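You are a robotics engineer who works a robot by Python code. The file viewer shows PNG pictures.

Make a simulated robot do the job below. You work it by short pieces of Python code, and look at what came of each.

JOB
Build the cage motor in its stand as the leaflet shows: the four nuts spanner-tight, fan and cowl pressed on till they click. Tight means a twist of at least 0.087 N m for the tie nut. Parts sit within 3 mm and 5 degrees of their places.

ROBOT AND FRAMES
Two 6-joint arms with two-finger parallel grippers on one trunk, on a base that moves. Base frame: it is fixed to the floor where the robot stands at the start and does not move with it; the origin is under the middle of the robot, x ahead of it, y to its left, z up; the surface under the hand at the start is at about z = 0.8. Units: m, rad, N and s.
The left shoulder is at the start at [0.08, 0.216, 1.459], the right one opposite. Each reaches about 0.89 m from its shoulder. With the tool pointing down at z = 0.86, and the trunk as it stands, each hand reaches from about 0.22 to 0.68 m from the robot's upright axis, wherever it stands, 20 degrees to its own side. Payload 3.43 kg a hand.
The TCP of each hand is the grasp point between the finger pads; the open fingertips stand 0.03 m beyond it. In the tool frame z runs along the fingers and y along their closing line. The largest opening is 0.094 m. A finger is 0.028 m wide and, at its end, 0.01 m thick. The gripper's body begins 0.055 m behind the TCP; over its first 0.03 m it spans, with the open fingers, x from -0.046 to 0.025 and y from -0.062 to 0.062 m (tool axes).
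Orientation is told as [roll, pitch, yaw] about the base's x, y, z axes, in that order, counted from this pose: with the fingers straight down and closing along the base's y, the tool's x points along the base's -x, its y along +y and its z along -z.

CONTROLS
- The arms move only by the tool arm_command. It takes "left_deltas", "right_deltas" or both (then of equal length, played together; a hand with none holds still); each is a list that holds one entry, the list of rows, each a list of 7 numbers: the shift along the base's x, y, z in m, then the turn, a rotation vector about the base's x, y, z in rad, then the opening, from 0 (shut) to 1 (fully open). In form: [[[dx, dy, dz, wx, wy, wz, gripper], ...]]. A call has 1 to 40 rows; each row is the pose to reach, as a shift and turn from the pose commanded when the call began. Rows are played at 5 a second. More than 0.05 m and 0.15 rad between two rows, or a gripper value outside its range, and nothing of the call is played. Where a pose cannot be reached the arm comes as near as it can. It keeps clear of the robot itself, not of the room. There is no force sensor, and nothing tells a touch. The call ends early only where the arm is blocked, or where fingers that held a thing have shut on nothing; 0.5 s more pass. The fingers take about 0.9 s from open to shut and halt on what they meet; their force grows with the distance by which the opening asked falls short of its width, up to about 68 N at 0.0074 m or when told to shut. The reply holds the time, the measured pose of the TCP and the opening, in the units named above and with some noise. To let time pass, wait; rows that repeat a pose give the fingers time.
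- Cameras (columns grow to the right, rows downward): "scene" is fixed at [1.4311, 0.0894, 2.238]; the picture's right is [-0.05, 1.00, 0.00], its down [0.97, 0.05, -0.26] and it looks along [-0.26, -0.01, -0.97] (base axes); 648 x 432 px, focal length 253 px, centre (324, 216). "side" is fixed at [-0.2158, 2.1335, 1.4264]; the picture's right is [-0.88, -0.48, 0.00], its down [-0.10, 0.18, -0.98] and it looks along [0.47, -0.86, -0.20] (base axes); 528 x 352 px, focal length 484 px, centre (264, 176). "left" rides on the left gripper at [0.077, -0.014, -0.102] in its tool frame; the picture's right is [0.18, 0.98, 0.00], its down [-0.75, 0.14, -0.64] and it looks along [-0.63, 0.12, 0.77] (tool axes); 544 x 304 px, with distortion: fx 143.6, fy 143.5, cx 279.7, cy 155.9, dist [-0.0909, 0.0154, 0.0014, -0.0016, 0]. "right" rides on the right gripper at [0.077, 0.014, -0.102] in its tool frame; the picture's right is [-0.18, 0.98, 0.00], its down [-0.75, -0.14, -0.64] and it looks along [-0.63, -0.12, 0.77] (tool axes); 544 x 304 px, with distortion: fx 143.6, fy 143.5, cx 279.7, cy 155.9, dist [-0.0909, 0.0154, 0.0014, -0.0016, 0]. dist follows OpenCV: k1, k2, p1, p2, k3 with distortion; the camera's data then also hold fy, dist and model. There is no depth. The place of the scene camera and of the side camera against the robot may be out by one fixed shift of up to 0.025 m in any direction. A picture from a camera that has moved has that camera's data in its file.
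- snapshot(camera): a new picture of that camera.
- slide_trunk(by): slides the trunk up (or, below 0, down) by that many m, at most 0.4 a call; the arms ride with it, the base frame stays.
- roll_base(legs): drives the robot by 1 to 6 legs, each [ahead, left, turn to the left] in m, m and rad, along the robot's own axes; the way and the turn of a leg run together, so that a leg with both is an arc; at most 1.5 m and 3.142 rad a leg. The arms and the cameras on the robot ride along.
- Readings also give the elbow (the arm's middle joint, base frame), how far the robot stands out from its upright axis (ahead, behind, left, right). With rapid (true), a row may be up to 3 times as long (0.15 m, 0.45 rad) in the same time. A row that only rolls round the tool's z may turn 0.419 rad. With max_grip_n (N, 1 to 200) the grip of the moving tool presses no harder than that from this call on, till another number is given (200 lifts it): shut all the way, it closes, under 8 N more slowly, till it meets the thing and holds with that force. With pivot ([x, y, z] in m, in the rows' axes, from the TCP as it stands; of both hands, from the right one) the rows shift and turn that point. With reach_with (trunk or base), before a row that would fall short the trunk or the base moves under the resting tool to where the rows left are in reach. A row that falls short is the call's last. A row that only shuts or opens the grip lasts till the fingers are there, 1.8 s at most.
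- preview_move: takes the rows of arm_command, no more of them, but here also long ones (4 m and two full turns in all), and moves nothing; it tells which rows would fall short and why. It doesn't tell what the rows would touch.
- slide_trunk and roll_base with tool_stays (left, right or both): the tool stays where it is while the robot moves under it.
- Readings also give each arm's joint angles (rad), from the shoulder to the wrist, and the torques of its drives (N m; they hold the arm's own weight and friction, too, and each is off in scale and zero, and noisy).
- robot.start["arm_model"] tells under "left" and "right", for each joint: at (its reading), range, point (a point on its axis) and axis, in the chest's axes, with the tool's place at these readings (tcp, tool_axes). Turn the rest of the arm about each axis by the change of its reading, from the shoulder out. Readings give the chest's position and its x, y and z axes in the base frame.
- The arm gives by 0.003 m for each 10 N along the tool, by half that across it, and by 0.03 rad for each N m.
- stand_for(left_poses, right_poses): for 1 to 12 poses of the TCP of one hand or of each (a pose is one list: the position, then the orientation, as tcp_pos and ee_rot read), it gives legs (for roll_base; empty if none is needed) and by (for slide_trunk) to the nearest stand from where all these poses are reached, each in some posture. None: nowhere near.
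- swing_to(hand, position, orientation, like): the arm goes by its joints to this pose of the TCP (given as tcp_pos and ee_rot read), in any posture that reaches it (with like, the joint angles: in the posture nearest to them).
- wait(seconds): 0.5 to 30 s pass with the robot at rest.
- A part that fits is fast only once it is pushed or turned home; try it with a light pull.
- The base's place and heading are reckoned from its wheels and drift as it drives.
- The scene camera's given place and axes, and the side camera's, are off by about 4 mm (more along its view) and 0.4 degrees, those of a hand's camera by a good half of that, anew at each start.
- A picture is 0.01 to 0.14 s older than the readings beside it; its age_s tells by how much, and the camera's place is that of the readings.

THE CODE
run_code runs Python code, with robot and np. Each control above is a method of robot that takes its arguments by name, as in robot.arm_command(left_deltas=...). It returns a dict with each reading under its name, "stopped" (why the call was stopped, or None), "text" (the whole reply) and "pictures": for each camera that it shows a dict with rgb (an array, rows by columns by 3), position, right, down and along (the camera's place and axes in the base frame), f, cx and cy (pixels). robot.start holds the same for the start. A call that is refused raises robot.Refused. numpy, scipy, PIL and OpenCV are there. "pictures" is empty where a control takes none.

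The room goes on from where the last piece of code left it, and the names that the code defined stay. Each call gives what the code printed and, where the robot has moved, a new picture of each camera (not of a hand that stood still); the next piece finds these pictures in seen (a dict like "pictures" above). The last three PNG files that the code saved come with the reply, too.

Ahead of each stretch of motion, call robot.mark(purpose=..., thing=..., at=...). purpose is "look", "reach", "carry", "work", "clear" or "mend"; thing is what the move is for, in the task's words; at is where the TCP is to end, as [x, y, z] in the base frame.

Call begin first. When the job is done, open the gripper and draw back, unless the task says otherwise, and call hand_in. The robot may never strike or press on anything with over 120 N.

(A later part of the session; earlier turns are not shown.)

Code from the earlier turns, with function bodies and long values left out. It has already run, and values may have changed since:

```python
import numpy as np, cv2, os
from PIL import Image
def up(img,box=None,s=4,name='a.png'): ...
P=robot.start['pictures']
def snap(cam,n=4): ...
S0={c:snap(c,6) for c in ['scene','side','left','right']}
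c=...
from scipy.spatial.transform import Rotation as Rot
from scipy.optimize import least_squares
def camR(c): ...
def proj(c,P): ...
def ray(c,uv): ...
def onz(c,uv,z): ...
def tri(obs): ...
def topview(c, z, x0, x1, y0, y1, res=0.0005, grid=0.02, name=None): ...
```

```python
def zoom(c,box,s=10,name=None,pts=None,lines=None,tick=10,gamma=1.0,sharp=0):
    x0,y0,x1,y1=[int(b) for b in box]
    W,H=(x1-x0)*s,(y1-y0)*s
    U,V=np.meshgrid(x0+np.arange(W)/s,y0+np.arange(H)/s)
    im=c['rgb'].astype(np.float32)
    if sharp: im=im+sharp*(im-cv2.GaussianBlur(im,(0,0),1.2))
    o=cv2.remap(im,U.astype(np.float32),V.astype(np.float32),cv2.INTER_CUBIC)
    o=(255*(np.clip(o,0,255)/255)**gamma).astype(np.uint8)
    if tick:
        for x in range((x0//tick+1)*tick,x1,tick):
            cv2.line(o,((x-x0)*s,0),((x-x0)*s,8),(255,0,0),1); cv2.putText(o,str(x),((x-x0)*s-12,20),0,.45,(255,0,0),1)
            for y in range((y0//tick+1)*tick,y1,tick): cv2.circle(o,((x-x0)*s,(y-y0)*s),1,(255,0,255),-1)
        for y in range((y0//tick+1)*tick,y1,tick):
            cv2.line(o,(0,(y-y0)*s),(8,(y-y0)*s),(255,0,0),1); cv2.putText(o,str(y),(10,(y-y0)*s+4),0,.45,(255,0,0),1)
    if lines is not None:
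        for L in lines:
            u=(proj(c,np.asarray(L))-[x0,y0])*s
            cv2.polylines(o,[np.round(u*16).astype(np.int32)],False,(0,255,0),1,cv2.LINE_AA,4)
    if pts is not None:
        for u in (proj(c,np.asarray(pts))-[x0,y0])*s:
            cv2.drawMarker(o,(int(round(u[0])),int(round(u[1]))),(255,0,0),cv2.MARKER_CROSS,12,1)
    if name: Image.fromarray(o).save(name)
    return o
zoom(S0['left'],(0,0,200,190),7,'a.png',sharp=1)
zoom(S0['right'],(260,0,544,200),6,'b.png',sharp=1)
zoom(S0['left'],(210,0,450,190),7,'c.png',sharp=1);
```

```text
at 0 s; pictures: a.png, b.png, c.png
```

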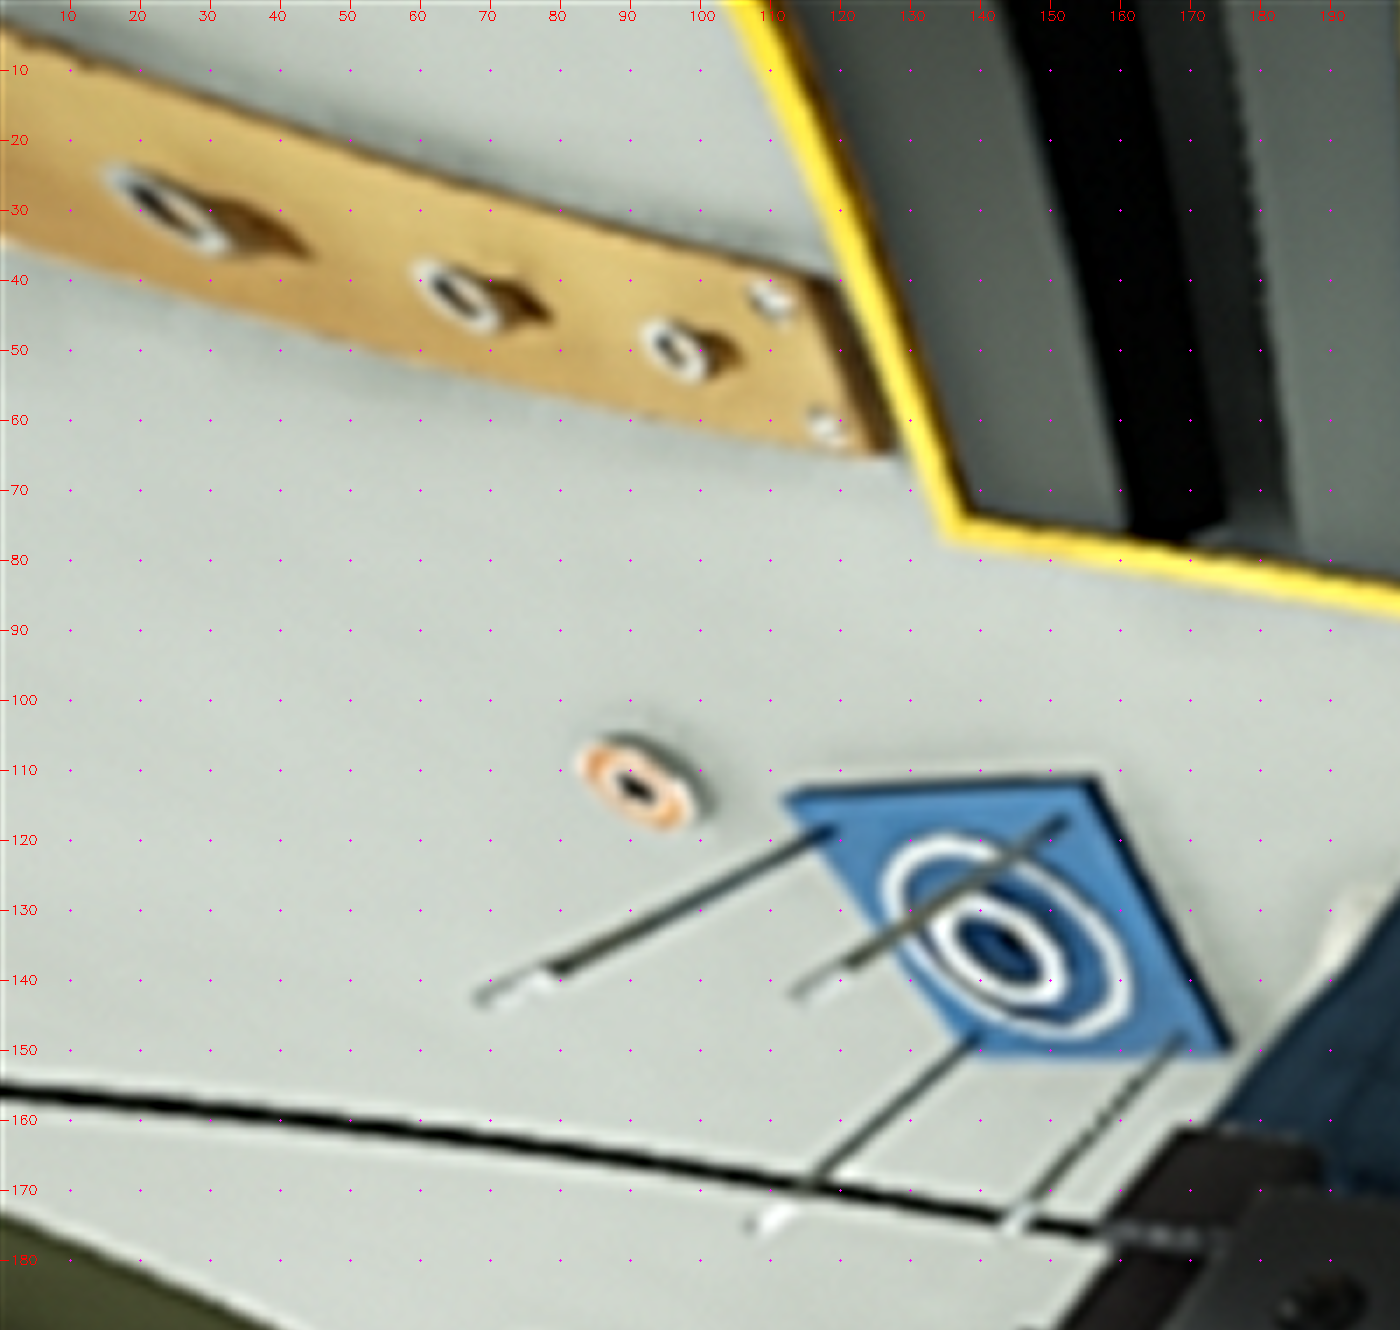

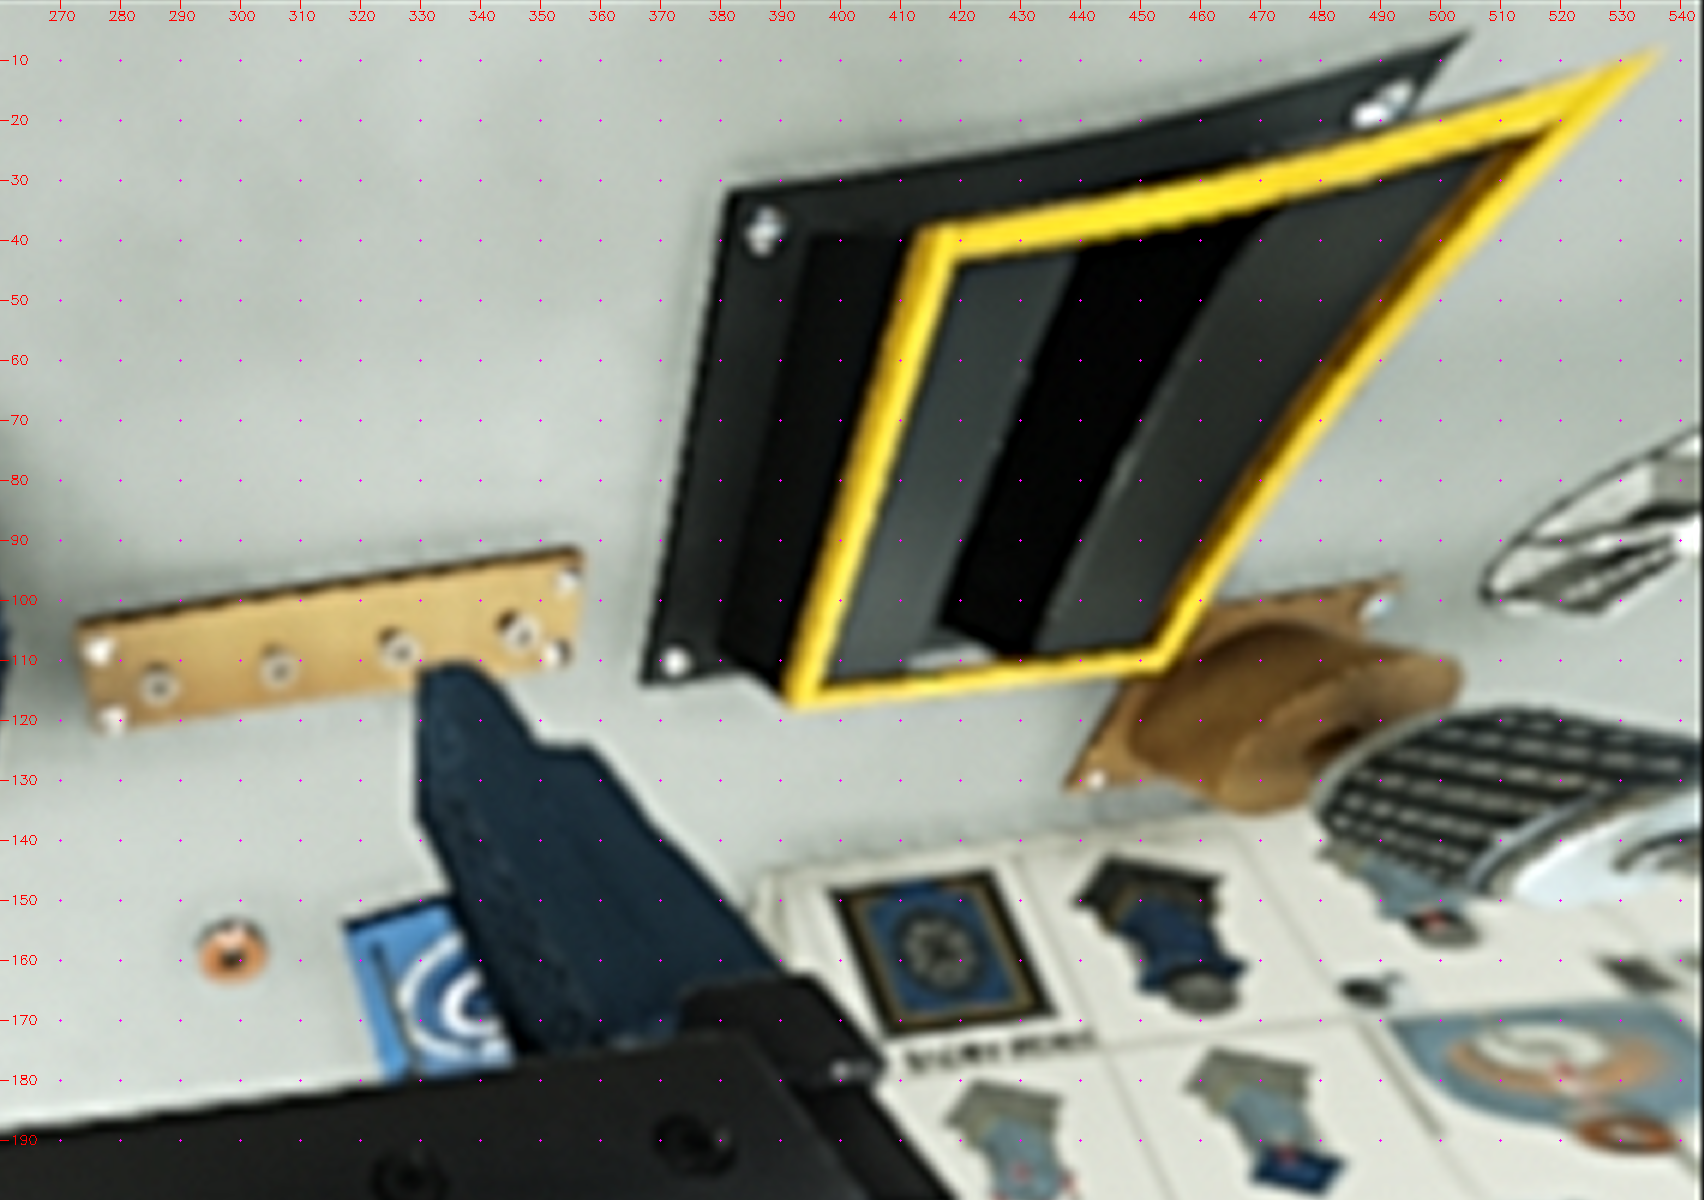

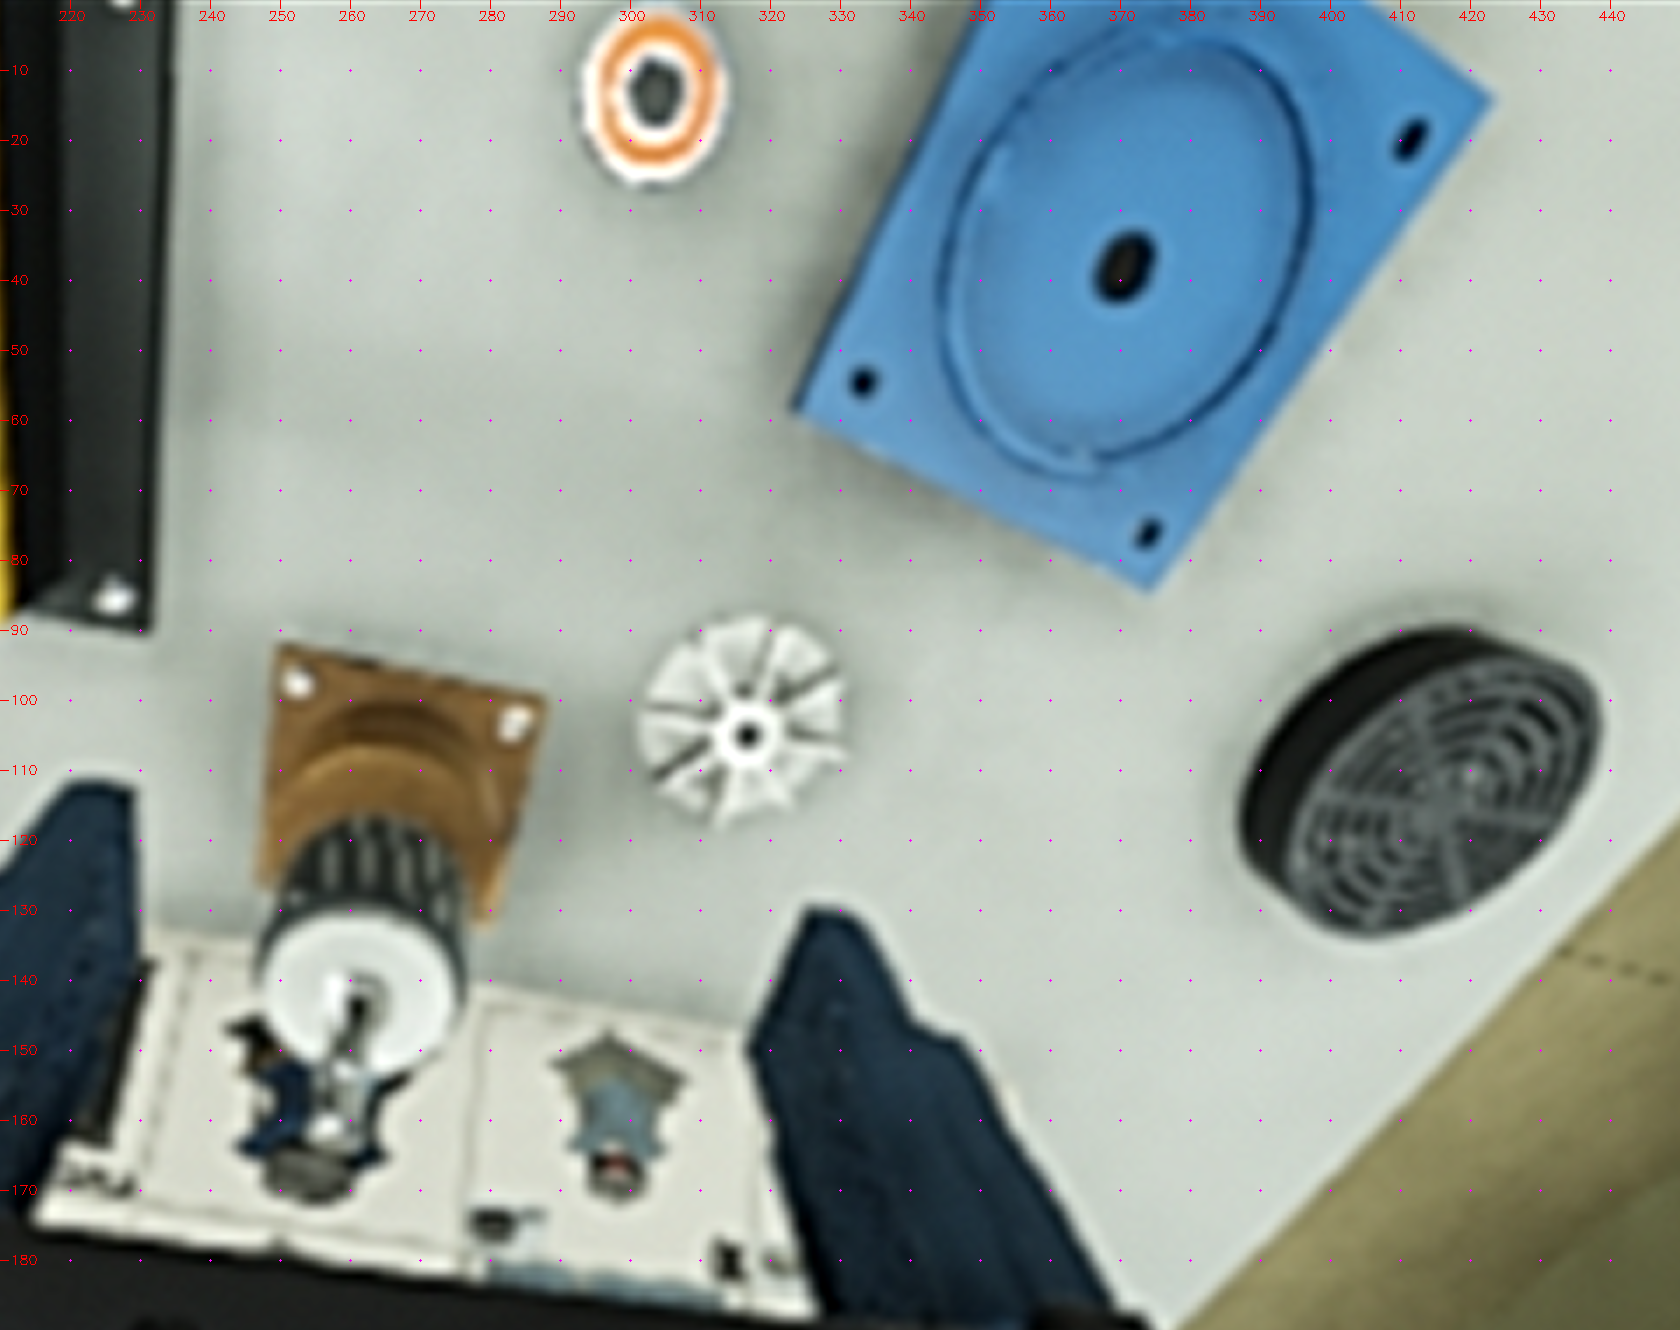

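```python
L0,R0=S0['left'],S0['right']
pairs={'nut1':((96.1,50),(346.8,105.5)),'nut2':((65,42),(326.6,108.7)),'nut3':((23,29.6),(306.6,111.6)),
'brdscrewN':((110,42.8),(354.6,96.8)),'brdscrewF':((118,60.7),(352.6,109)),
'bear1':((90.7,112.4),(298.7,159.3)),'shieldcorner':((111.3,114),(317.3,154.5)),
'rimFR':((134,77.8),(391.7,118.5)),'stscrewFL':((226.4,85.5),None),'rotscrewNL':((283.4,103.1),(489.6,100.7)),
'fanhub':((316.6,105),(544,88)),'stscrewNL':((227.3,-1),(490.5,17.6)),'rodNR':((119,118.8),(322.8,157.8))}
for k,(a,b) in pairs.items():
    if b: print(k,*tri([(L0,np.array(a)),(R0,np.array(b))]))
zoom(S0['right'],(130,45,280,165),10,'a.png',sharp=1)
zoom(S0['side'],(300,165,410,240),14,'b.png',sharp=0);
```

```text
nut1 [ 0.4992 -0.2202  0.8313] [ 0.1599 -0.4564 -0.0093  0.578 ]
nut2 [ 0.4985 -0.2601  0.8311] [ 0.0198 -0.0527 -0.0004  0.0703]
nut3 [ 0.4977 -0.2997  0.8313] [-0.0056  0.0142 -0.0001 -0.0205]
brdscrewN [ 0.4869 -0.2021  0.8213] [ 0.0438 -0.123  -0.0039  0.1554]
brdscrewF [ 0.5125 -0.203   0.8208] [ 0.0447 -0.1391 -0.0029  0.1696]
bear1 [ 0.6325 -0.3278  0.8172] [-0.0213  0.08   -0.0012 -0.0956]
shieldcorner [ 0.6275 -0.2785  0.817 ] [ 0.1414 -0.5186  0.0069  0.6123]
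rimFR [ 0.5233 -0.144   0.8645] [ 0.2244 -0.748  -0.0216  0.9163]
rotscrewNL [0.5408 0.1036 0.8208] [ 0.4294 -1.1668  0.0235  1.3146]
fanhub [0.531  0.1685 0.8239] [ 0.3859 -0.9508  0.0835  0.9436]
stscrewNL [ 0.4016 -0.0033  0.8198] [ 1.6015 -3.7055  0.4569  3.5831]
rodNR [ 0.6379 -0.2646  0.8188] [ 0.0021 -0.0076  0.0001  0.0089]
at 0 s; pictures: a.png, b.png
```

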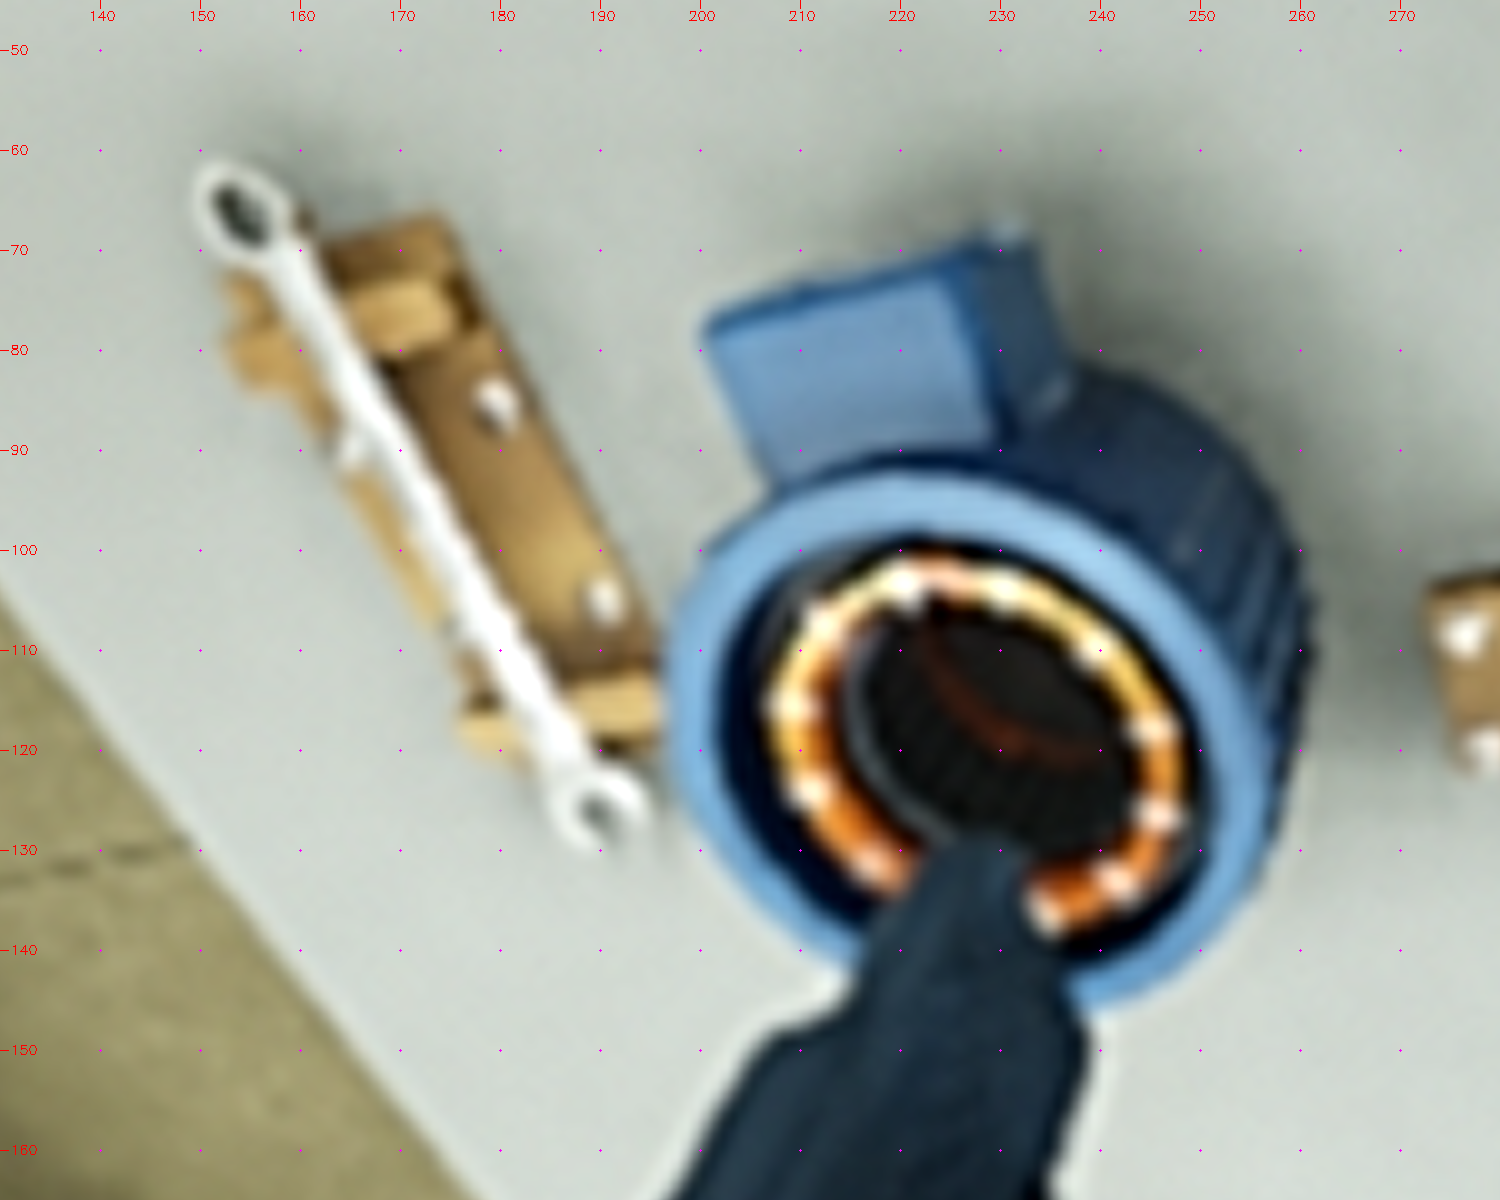

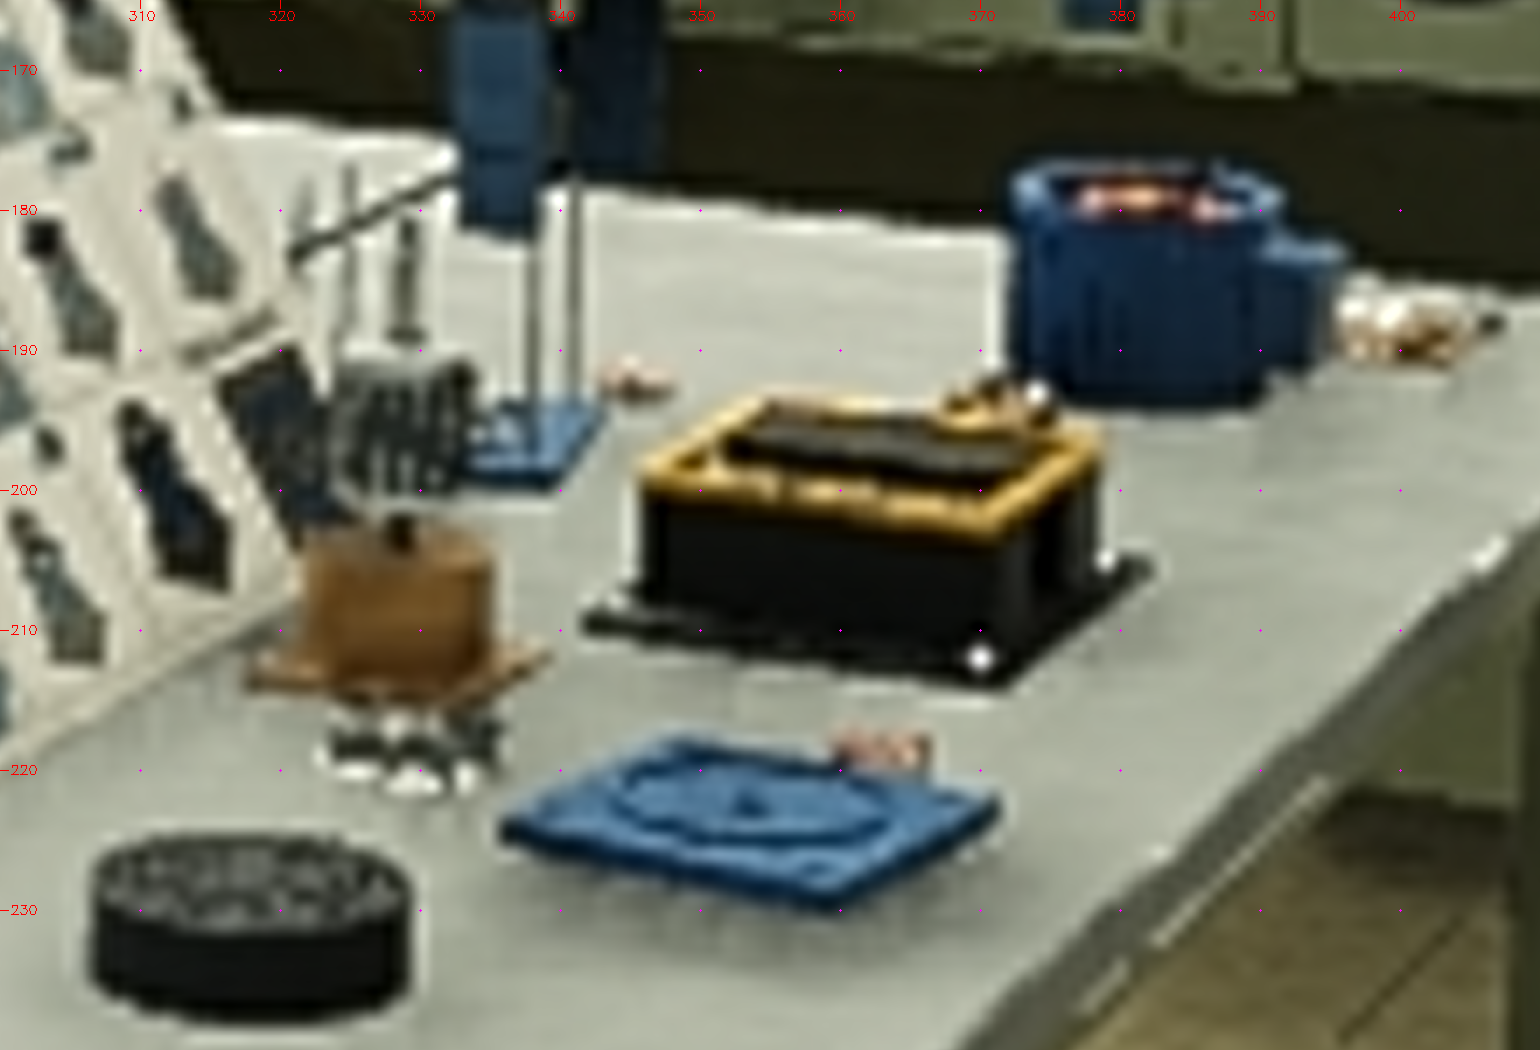

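```python
def circfit(P):
    P=np.asarray(P)[:,:2]; A=np.c_[2*P,np.ones(len(P))]; s=np.linalg.lstsq(A,(P**2).sum(1),rcond=None)[0]
    r=np.sqrt(s[2]+s[0]**2+s[1]**2); return s[:2],2*r,np.std(np.linalg.norm(P-s[:2],axis=1))
def height(c,uv,xy):
    r=least_squares(lambda z:proj(c,np.array([[xy[0],xy[1],z[0]]]))[0]-np.array(uv),[0.85]); return r.x[0],r.fun
C=onz(L0,[(111.3,114),(155.3,111.7),(175,151),(138.8,151.2)],0.817); print('shield',C,np.linalg.norm(C-np.roll(C,1,0),axis=1),C.mean(0))
Rb=onz(L0,[(119,118.8),(152.4,117),(169,148),(139.6,148.2)],0.817); print('rods',Rb,np.linalg.norm(Rb-np.roll(Rb,1,0),axis=1),Rb.mean(0))
print(height(L0,(68,142.7),Rb[0]),height(L0,(78.7,138.8),Rb[0]),height(L0,(113.3,142),Rb[1]),height(L0,(120.6,137.8),Rb[1]))
print('spigot',circfit(onz(L0,[(126,127),(135,119.3),(161.8,140),(153,148.3),(150,124.5),(135,141)],0.820)))
print('boss',circfit(onz(L0,[(133,133),(139,127.7),(152.7,139),(147,143.7)],0.826)))
print('rim',onz(R0,[(391.7,118.5),(414.5,38.5),(538,7.5),(454.5,112)],0.863),onz(R0,[(396.5,114.5),(419,44),(521,20.5),(452.5,108.7)],0.863))
for z in (0.885,0.895):
  print('stator',circfit(onz(R0,[(196.3,115),(201,100.5),(222,92),(245,102),(256,125),(252,138),(240,145.6),(205,134)],z)),circfit(onz(R0,[(201.5,117),(207,103),(222,98.3),(240,104),(251.3,125),(248,136),(240,141.3),(207,131)],z)))
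  print(' box',onz(R0,[(200.3,78.5),(226.5,71.5),(230,89),(207,94)],z-0.02))
  print(' wind',circfit(onz(R0,[(209,116),(212.5,107),(220.5,103),(230.5,103.7),(239.5,109.5),(245.3,118),(245.7,126.5),(241.8,133),(234.7,136),(217.3,131.5),(210.7,124)],z-0.006)))
T=onz(L0,[(323.5,59),(374.3,85),(423.7,14)],0.827); print('top',T,np.linalg.norm(T-np.roll(T,1,0),axis=1))
T=onz(L0,[(333.3,54.6),(374,76.2),(411.5,20),(370.8,38.2)],0.827); print('top holes',T,np.linalg.norm(T-np.roll(T,1,0),axis=1))
print('collar',circfit(onz(L0,[(344.3,42),(350,62),(365,68.8),(390,54),(399.5,28),(395,10),(355,16)],0.83)))
print('cowl',circfit(onz(L0,[(393.5,123),(398,132),(407,134.3),(428,125),(438.8,105),(434,96),(423,94.3),(403,106)],0.843)))
print('fan',circfit(onz(L0,[(301,103),(318,87.5),(331,102),(314,117)],0.815)))
print('bear2',circfit(onz(L0,[(293,13),(303,26.3),(313.8,13),(304,-0.7)],0.819)))
print('rotor',onz(L0,[(249.4,92),(288.3,99.5),(281,132),(246.5,126.5)],0.815).mean(0))
print('spanner',onz(R0,[(154.3,66.4),(189.8,126)],0.832))
```

```text
shield [[ 0.6289 -0.2795  0.817 ]
 [ 0.6075 -0.1688  0.817 ]
 [ 0.716  -0.1528  0.817 ]
 [ 0.7359 -0.26    0.817 ]] [0.1088 0.1128 0.1097 0.109 ] [ 0.6721 -0.2153  0.817 ]
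rods [[ 0.6391 -0.2667  0.817 ]
 [ 0.622  -0.1803  0.817 ]
 [ 0.7084 -0.1667  0.817 ]
 [ 0.7242 -0.2527  0.817 ]] [0.0862 0.0881 0.0875 0.0874] [ 0.6734 -0.2166  0.817 ]
(np.float64(0.9184236145218692), array([0.5734, 1.2804])) (np.float64(0.9029703922520529), array([0.1999, 0.4224])) (np.float64(0.9179681248885502), array([0.5644, 0.8417])) (np.float64(0.9033044638705598), array([0.2375, 0.3525]))
spigot (array([ 0.6738, -0.2172]), np.float64(0.08407601426544006), np.float64(0.0002947612716400656))
boss (array([ 0.6732, -0.2161]), np.float64(0.04630850803202659), np.float64(9.93930692452445e-05))
rim [[ 0.5222 -0.1434  0.863 ]
 [ 0.398  -0.1433  0.863 ]
 [ 0.3998 -0.0162  0.863 ]
 [ 0.5266 -0.0163  0.863 ]] [[ 0.515  -0.1361  0.863 ]
 [ 0.4055 -0.1342  0.863 ]
 [ 0.4068 -0.0206  0.863 ]
 [ 0.5187 -0.0246  0.863 ]]
stator (array([ 0.4682, -0.4391]), np.float64(0.09991303877781457), np.float64(0.00021683383069786883)) (array([ 0.4686, -0.4391]), np.float64(0.0834187407273516), np.float64(0.00039027652168137253))
 box [[ 0.397  -0.4596  0.865 ]
 [ 0.3968 -0.4156  0.865 ]
 [ 0.4221 -0.4199  0.865 ]
 [ 0.4213 -0.4603  0.865 ]]
 wind (array([ 0.4681, -0.439 ]), np.float64(0.06325742657745287), np.float64(0.0002492513345612181))
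stator (array([ 0.464 , -0.4341]), np.float64(0.09532566326001171), np.float64(0.00020687819108823084)) (array([ 0.4644, -0.4341]), np.float64(0.07958867916962471), np.float64(0.0003723574894646031))
 box [[ 0.3962 -0.4542  0.875 ]
 [ 0.396  -0.412   0.875 ]
 [ 0.4202 -0.4162  0.875 ]
 [ 0.4195 -0.4548  0.875 ]]
 wind (array([ 0.464 , -0.4342]), np.float64(0.060430910644601224), np.float64(0.00023811409887930998))
top [[0.4539 0.1529 0.827 ]
 [0.4717 0.2614 0.827 ]
 [0.3631 0.2799 0.827 ]] [0.1561 0.1099 0.1102]
top holes [[0.4442 0.1666 0.827 ]
 [0.4581 0.2524 0.827 ]
 [0.3726 0.2668 0.827 ]
 [0.4083 0.2169 0.827 ]] [0.0618 0.0869 0.0867 0.0613]
collar (array([0.4096, 0.217 ]), np.float64(0.08614141660362591), np.float64(0.00016133116108254874))
cowl (array([0.5022, 0.3748]), np.float64(0.09062529983394707), np.float64(0.0009493775819297374))
fan (array([0.5322, 0.1687]), np.float64(0.06123126251387612), np.float64(3.885613626548181e-05))
bear2 (array([0.4022, 0.1053]), np.float64(0.03140171161635244), np.float64(0.00023644365563187737))
rotor [0.5741 0.0728 0.815 ]
spanner [[ 0.3622 -0.548   0.832 ]
 [ 0.4814 -0.5484  0.832 ]]
at 0 s; pictures: none, as the robot has not moved
```

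```python
import time
from scipy.spatial.transform import Slerp
from scipy.ndimage import gaussian_filter1d
D0=np.diag([-1.,1,-1])
def RPY(r=0,p=0,y=0): return Rot.from_euler('xyz',[r,p,y],degrees=True)
CMD={'left':dict(p=np.array([0.5233,0.0922,1.0]),e=np.zeros(3),g=1.0),'right':dict(p=np.array([0.4536,-0.3461,1.0]),e=np.zeros(3),g=1.0)}
GW=0.094
def mkpath(hand,wps,v=0.16,w=32,blend=0.03,n=None,ease=True):
    """wps: (pos, euler_deg or None, opening_m or None). returns absolute rows [x y z r p y g]"""
    c=CMD[hand]; K=[np.r_[c['p'],c['e'],c['g']]]
    for wp in wps:
        p,e,g=(list(wp)+[None,None])[:3]
        k=K[-1].copy()
        if p is not None: k[:3]=p
        if e is not None: k[3:6]=e
        if g is not None: k[6]=min(1,g/GW)
        K.append(k)
    K=np.array(K); d=np.diff(K,axis=0)
    T=np.maximum.reduce([np.linalg.norm(d[:,:3],axis=1)/v,np.linalg.norm(d[:,3:6],axis=1)/w,np.abs(d[:,6])*0.9,np.full(len(d),1e-3)])
    t=np.r_[0,np.cumsum(T)]; N=2000; tt=np.linspace(0,t[-1],N)
    X=np.stack([np.interp(tt,t,K[:,i]) for i in range(7)],1)
    if blend and len(K)>2:
        sg=min(blend/v/2/t[-1]*N,N/9); pad=N-1
        Xp=np.vstack([2*X[0]-X[pad:0:-1],X,2*X[-1]-X[-2:-pad-2:-1]])
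        X=gaussian_filter1d(Xp,sg,axis=0)[pad:pad+N]; X[-1]=K[-1]
    ta=min(0.5,t[-1]) if ease else 0
    if n is None: n=max(1,int(np.ceil((t[-1]+ta)/0.2)))
    u=np.linspace(0,1,2001); a=max(ta/(t[-1]+ta),1e-6)
    s=np.cumsum(np.clip(np.minimum(u,1-u)/a,0,1)); s/=s[-1]
    s=np.interp(np.arange(1,n+1)/n,u,s)
    A=np.stack([np.interp(s*t[-1],tt,X[:,i]) for i in range(7)],1); A[:,6]=np.clip(A[:,6],0,1)
    return A
def torows(hand,A):
    c=CMD[hand]; R0i=RPY(*c['e']).inv()
    return [[float(x) for x in np.r_[a[:3]-c['p'],(RPY(*a[3:6])*R0i).as_rotvec(),a[6]]] for a in A]
LOG=[]
def play(paths,preview=False,quiet=False,**kw):
    global last
    n=max(len(a) for a in paths.values())
    paths={h:np.vstack([a]+[a[-1:]]*(n-len(a))) for h,a in paths.items()}
    if preview:
        idx=np.unique(np.linspace(0,n-1,min(n,40)).round().astype(int))
        r=robot.preview_move(**{h+'_deltas':[torows(h,a[idx])] for h,a in paths.items()}); print(n,r['text']); return r
    for i in range(0,n,40):
        r=robot.arm_command(**{h+'_deltas':[torows(h,a[i:i+40])] for h,a in paths.items()},**kw)
        for h,a in paths.items():
            k=a[i:i+40][-1]; CMD[h]=dict(p=k[:3].copy(),e=k[3:6].copy(),g=float(k[6]))
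        last=r; LOG.append(({h:dict(CMD[h]) for h in CMD},{k:v for k,v in r.items() if k!='pictures'}))
        if r['stopped']:
            print('STOPPED',r['text']); raise RuntimeError('stopped')
    if not quiet:
        for h in paths: show(h,r)
    return r
def show(h,r=None):
    r=r or last
    print('t',r['t'],h,'cmd',CMD[h]['p'],CMD[h]['e'].round(1),'d(mm)',((np.array(r[h+'_tcp_pos'])-CMD[h]['p'])*1000).round(1),'rot',np.degrees(r[h+'_ee_rot']).round(2),'open',r[h+'_opening'],'tau',r[h+'_joint torques'])
def go(hand,wps,preview=False,quiet=False,grip=None,**kw):
    k={} if grip is None else {'max_grip_n':grip}
    return play({hand:mkpath(hand,wps,**kw)},preview=preview,quiet=quiet,**k)
AM=robot.start['arm_model']
def fk(hand,q,full=False):
    m=AM[hand]; R=np.eye(3); t=np.zeros(3); ax=[];pt=[]
    for i in range(7):
        a=np.array(m['axis'][i]); p=np.array(m['point'][i]); ax.append(R@a); pt.append(R@p+t)
        if np.linalg.norm(a)<.5: continue
        Ri=Rot.from_rotvec(a/np.linalg.norm(a)*(q[i]-m['at'][i])).as_matrix()
        t=t+R@(p-Ri@p); R=R@Ri
    o=(R@np.array(m['tcp'])+t,R@np.array(m['tool_axes']).T)
    return o+(np.array(ax),np.array(pt)) if full else o
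def ik(hand,p,e,chest=(0,0,1.4582),q0=None):
    Rt=RPY(*e).as_matrix()@D0; q0=np.array(AM[hand]['at'] if q0 is None else q0,float)
    if True: q0[6]=AM[hand]['at'][6]+np.radians(e[2])
    def f(q):
        a,b=fk(hand,q); return np.r_[a+chest-np.array(p),0.3*Rot.from_matrix(b@Rt.T).as_rotvec(),q[2]]
    r=least_squares(f,q0); rg=np.array(AM[hand]['range']); ok=r.cost<1e-8 and np.all((r.x>=rg[:,0]-1e-4)&(r.x<=rg[:,1]+1e-4))
    return ok,r.x
# leaflet corners
sc,sd=S0['scene'],S0['side']
print(tri([(sc,np.array([195+1245/7-.5,80+524/7-.5])),(sd,np.array([255+98/14-.5,145+238/14-.5]))]))
print(tri([(sc,np.array([195+680/7-.5,80+492/7-.5])),(sd,np.array([255+688/14-.5,145+66/14-.5]))]))
print(onz(R0,[(388,144.5)],0.812))
print('bear1',circfit(onz(R0,[(292.8,159),(304.7,159),(298.7,164),(298.7,154.6)],0.818)))
go('left',[((0.585,0.20,1.045),(0,-38,0))],preview=True)
print(ik('left',(0.585,0.20,1.045),(0,-38,0)))
```

```text
(array([0.7884, 0.3116, 1.0608]), array([ 0.7854,  1.4745,  1.3416, -0.4908]))
(array([ 0.7778, -0.1078,  1.0601]), array([ 0.3182,  0.7351,  0.7148, -0.3968]))
[[ 0.6293 -0.0909  0.812 ]]
bear1 (array([ 0.6326, -0.3278]), np.float64(0.032442455634695125), np.float64(0.0003838350225364273))
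9 every row is in reach
(np.True_, array([-0.0415,  0.1115, -0.    ,  1.9069, -0.0261, -1.3559,  0.0383]))
at 0 s; pictures: scene, side
```

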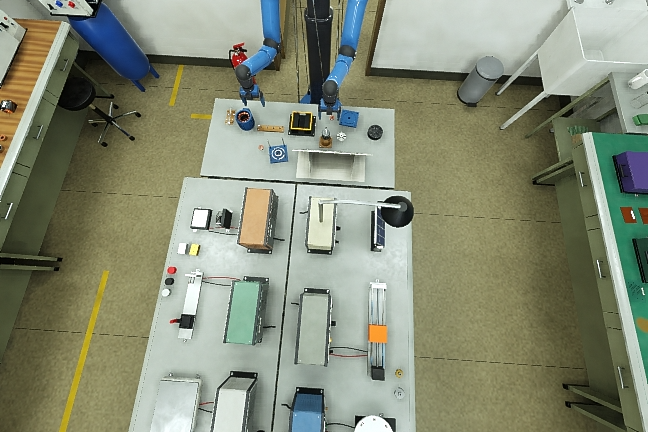

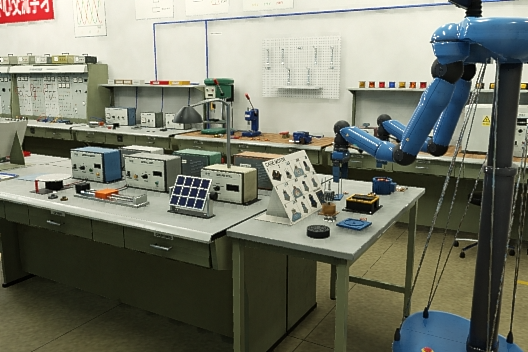

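```python
def nomRc(sgn):
    a=np.radians(10.6)*sgn; t=np.radians(40)
    return np.array([[np.sin(a),np.cos(a),0],[-np.cos(t)*np.cos(a),np.cos(t)*np.sin(a),-np.sin(t)],[-np.sin(t)*np.cos(a),np.sin(t)*np.sin(a),np.cos(t)]])
MOUNT={'left':(np.array([0.077,-0.0144,-0.1024]),nomRc(1)),'right':(np.array([0.077,0.0144,-0.1024]),nomRc(-1))}
def simcam(hand,p,e):
    Rt=RPY(*e).as_matrix()@D0; t,Rc=MOUNT[hand]; c=dict(S0[hand]); A=Rc@Rt.T
    c.update(position=np.array(p)+Rt@t,right=A[0],down=A[1],along=A[2]); return c
def LF(u,v): return np.array([0.635,0.33,0.812])+np.multiply.outer(u,[-0.008,-0.42,0])+np.multiply.outer(v,[0.165,0,0.258])
s=np.linspace(0,1,30)
gl=[LF(np.full(30,a),s*.87) for a in np.linspace(0,1,5)]+[LF(s,np.full(30,a)) for a in np.linspace(0,.87,4)]
outs=[zoom(simcam('left',p,e),(0,0,544,304),1,lines=gl,tick=0) for p,e in [((0.62,0.14,1.03),(0,-45,0)),((0.64,0.21,1.03),(0,-45,0)),((0.64,0.16,1.05),(0,-55,0)),((0.62,0.17,1.03),(0,-55,0))]]
Image.fromarray(np.vstack([np.hstack(outs[:2]),np.hstack(outs[2:])])).save('a.png')
print(ik('left',(0.64,0.16,1.05),(0,-55,0)))
```

```text
(np.True_, array([-0.1411,  0.1281,  0.    ,  1.7597, -0.1434, -0.9376,  0.1666]))
at 0 s; pictures: a.png
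```

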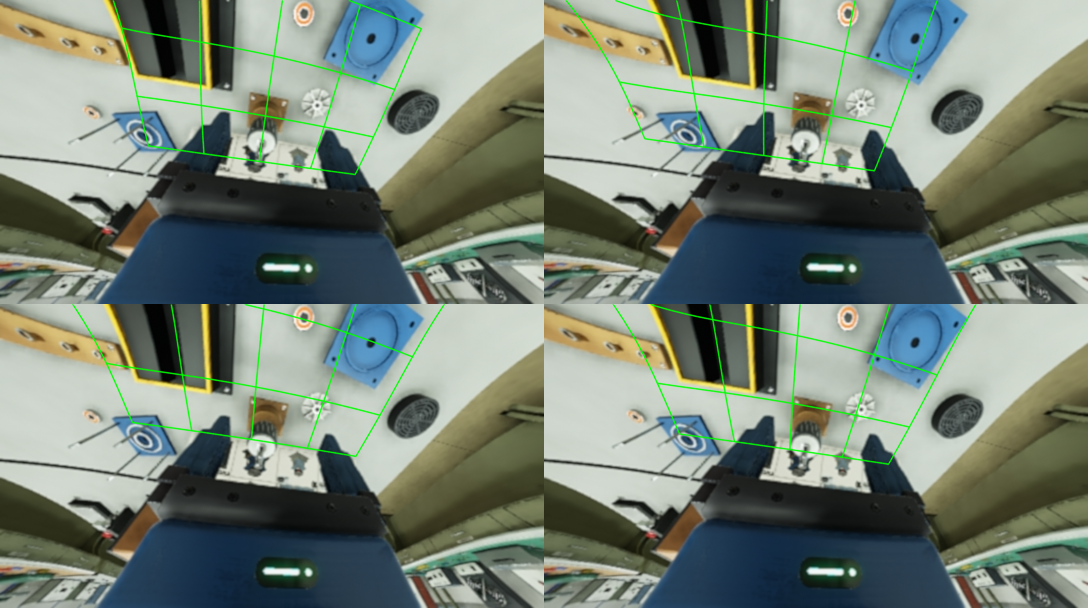

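```python
robot.mark(purpose='look',thing='leaflet',at=[0.625,0.16,1.03])
r=go('left',[((0.625,0.16,1.03),(0,-43,0))])
print(r['text'])
for i in range(4):
    p=robot.snapshot(camera='left')['pictures']['left']; print(p['position'],p['right'],p['along'],p['age_s'])
print(r['pictures']['left']['position'])
V={'L0':L0,'R0':R0}
def view(hand,name,n=6):
    c=snap(hand,n); c['hand']=hand; c['cmd']=dict(CMD[hand]); c['q']=last.get(hand+'_joint angles'); c['chest']=last.get('chest position'); V[name]=c; return c
L0['hand']='left';R0['hand']='right'
c=view('left','L1',8)
def sharpen(im,a=1.2,s=1.2):
    im=im.astype(np.float32); return np.clip(im+a*(im-cv2.GaussianBlur(im,(0,0),s)),0,255).astype(np.uint8)
U,W=np.meshgrid(np.linspace(-.03,1.03,1700),np.linspace(1.03,-.03,1250))
u=proj(c,LF(U,W)).astype(np.float32)
Image.fromarray(cv2.remap(sharpen(c['rgb'],1.8),u[...,0],u[...,1],cv2.INTER_CUBIC)).save('a.png')
```

```text
t 2.4 left cmd [0.625 0.16  1.03 ] [  0. -43.   0.] d(mm) [ 1.6  0.2 -1. ] rot [  0.23 -42.86  -0.34] open 0.0941 tau [0.77, 13.63, -0.19, 6.48, -0.05, 0.7, 0.08]
t: 2.4
left_tcp_pos: [0.6266, 0.1602, 1.029]
left_ee_rot: [0.004, -0.748, -0.006]
left_opening: 0.0941
left_joint angles: [-0.134, 0.173, 0.0, 1.744, -0.099, -1.175, 0.134]
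left_joint torques: [0.77, 13.63, -0.19, 6.48, -0.05, 0.7, 0.08]
left_elbow: [0.1779, 0.2008, 1.1074]
right_tcp_pos: [0.4537, -0.3459, 0.9996]
right_ee_rot: [0.0, 0.0, 0.001]
right_opening: 0.094
right_joint angles: [0.335, 0.154, 0.0, 1.847, 0.0, -2.0, -0.335]
right_joint torques: [-0.08, 10.17, -0.02, 6.73, 0.01, -0.23, 0.05]
right_elbow: [0.1669, -0.2487, 1.1057]
left joints allow a turn about the tool's z of: [3.142, -2.793]
trunk travel left (down, up): [-0.79, 0.05]
robot x, y, heading: [0.0022, -0.0013, -0.003]
stands out: [0.657, 0.332, 0.304, 0.408]
chest position: [0.0, -0.0003, 1.4582]
chest axes: [[1.0, 0.0, -0.0002], [0.0, 1.0, 0.0], [0.0002, 0.0, 1.0]]
[0.5007 0.145  1.0531] [-0.1331  0.9834 -0.1232] [ 0.9843  0.1167 -0.1323] 0.025
[0.5007 0.145  1.0531] [-0.1331  0.9834 -0.1232] [ 0.9843  0.1167 -0.1323] 0.025
[0.5007 0.145  1.0531] [-0.1331  0.9834 -0.1232] [ 0.9843  0.1167 -0.1323] 0.025
[0.5007 0.145  1.0531] [-0.1331  0.9834 -0.1232] [ 0.9843  0.1167 -0.1323] 0.025
Traceback (most recent call last):
  File "code9", line 7, in <module>
    print(r['pictures']['left']['position'])
          ~~~~~~~~~~~~~^^^^^^^^
KeyError: 'left'
at 2 s; pictures: scene, left, side
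```

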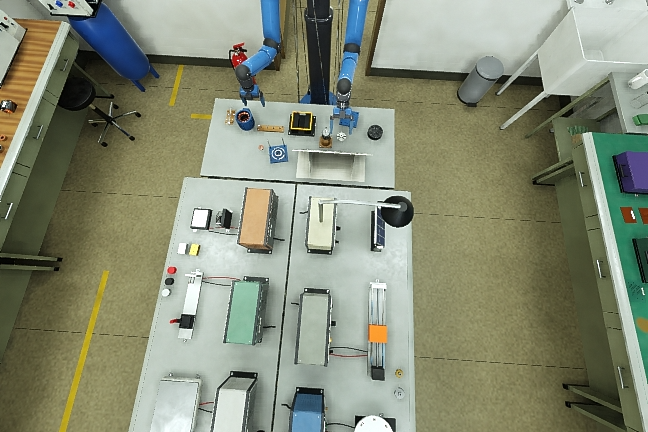

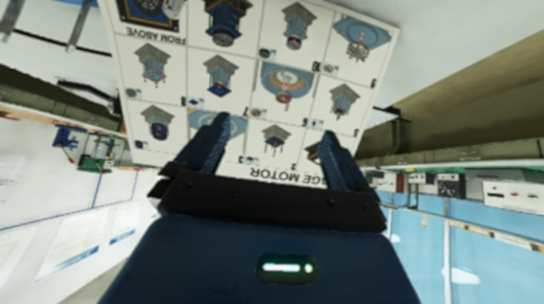

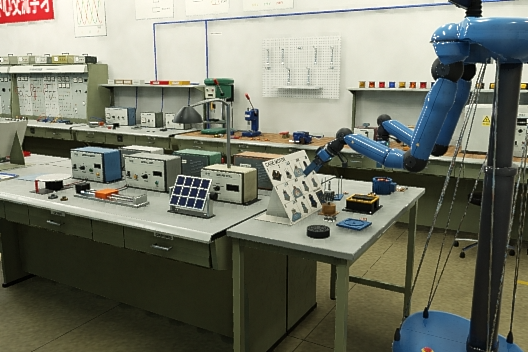

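```python
V={'L0':L0,'R0':R0}
def view(hand,name,n=6):
    c=snap(hand,n); c['hand']=hand; c['cmd']=dict(CMD[hand]); c['q']=last.get(hand+'_joint angles'); c['chest']=last.get('chest position'); c['tcp']=last.get(hand+'_tcp_pos'); c['rot']=last.get(hand+'_ee_rot'); V[name]=c; return c
L0['hand']='left';R0['hand']='right'
c=view('left','L1',16)
def sharpen(im,a=1.2,s=1.2):
    im=im.astype(np.float32); return np.clip(im+a*(im-cv2.GaussianBlur(im,(0,0),s)),0,255).astype(np.uint8)
def deconv(im,s=0.95,it=25):
    y=im.astype(np.float32)+5; x=y.copy()
    for i in range(it): x*=cv2.GaussianBlur(y/cv2.GaussianBlur(x,(0,0),s),(0,0),s)
    return np.clip(x-5,0,255).astype(np.uint8)
U,W=np.meshgrid(np.linspace(-.03,1.03,1700),np.linspace(1.03,-.03,1250))
u=proj(c,LF(U,W)).astype(np.float32)
Image.fromarray(cv2.remap(deconv(c['rgb']),u[...,0],u[...,1],cv2.INTER_LANCZOS4)).save('a.png')
def toolpose(c):
    t,Rc=MOUNT[c['hand']]; Rt=Rot.from_matrix(camR(c).T@Rc).as_matrix(); return c['position']-Rt@t,Rt
def eul(Rt): return Rot.from_matrix(Rt@D0).as_euler('xyz',degrees=True)
for k,q in (('L0',robot.start['left_joint angles']),('R0',robot.start['right_joint angles']),('L1',last['left_joint angles'])):
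    p,Rt=toolpose(V[k]); a,b=fk(V[k]['hand'],q); print(k,p,eul(Rt),'fk',a+[0,-.0003,1.4582],eul(b))
```

```text
L0 [0.5232 0.0919 1.0006] [0.0011 0.0211 0.0677] fk [0.5231 0.0923 0.9998] [ 0.0002 -0.0109 -0.    ]
R0 [ 0.4542 -0.3457  1.0003] [-0.0242  0.1063  0.0662] fk [ 0.4539 -0.3462  1.0002] [-0.0057 -0.0172  0.    ]
L1 [0.6268 0.1592 1.0303] [  0.1439 -42.8163  -0.203 ] fk [0.6257 0.1607 1.0306] [  0.1659 -42.8823  -0.2179]
at 2 s; pictures: a.png
```

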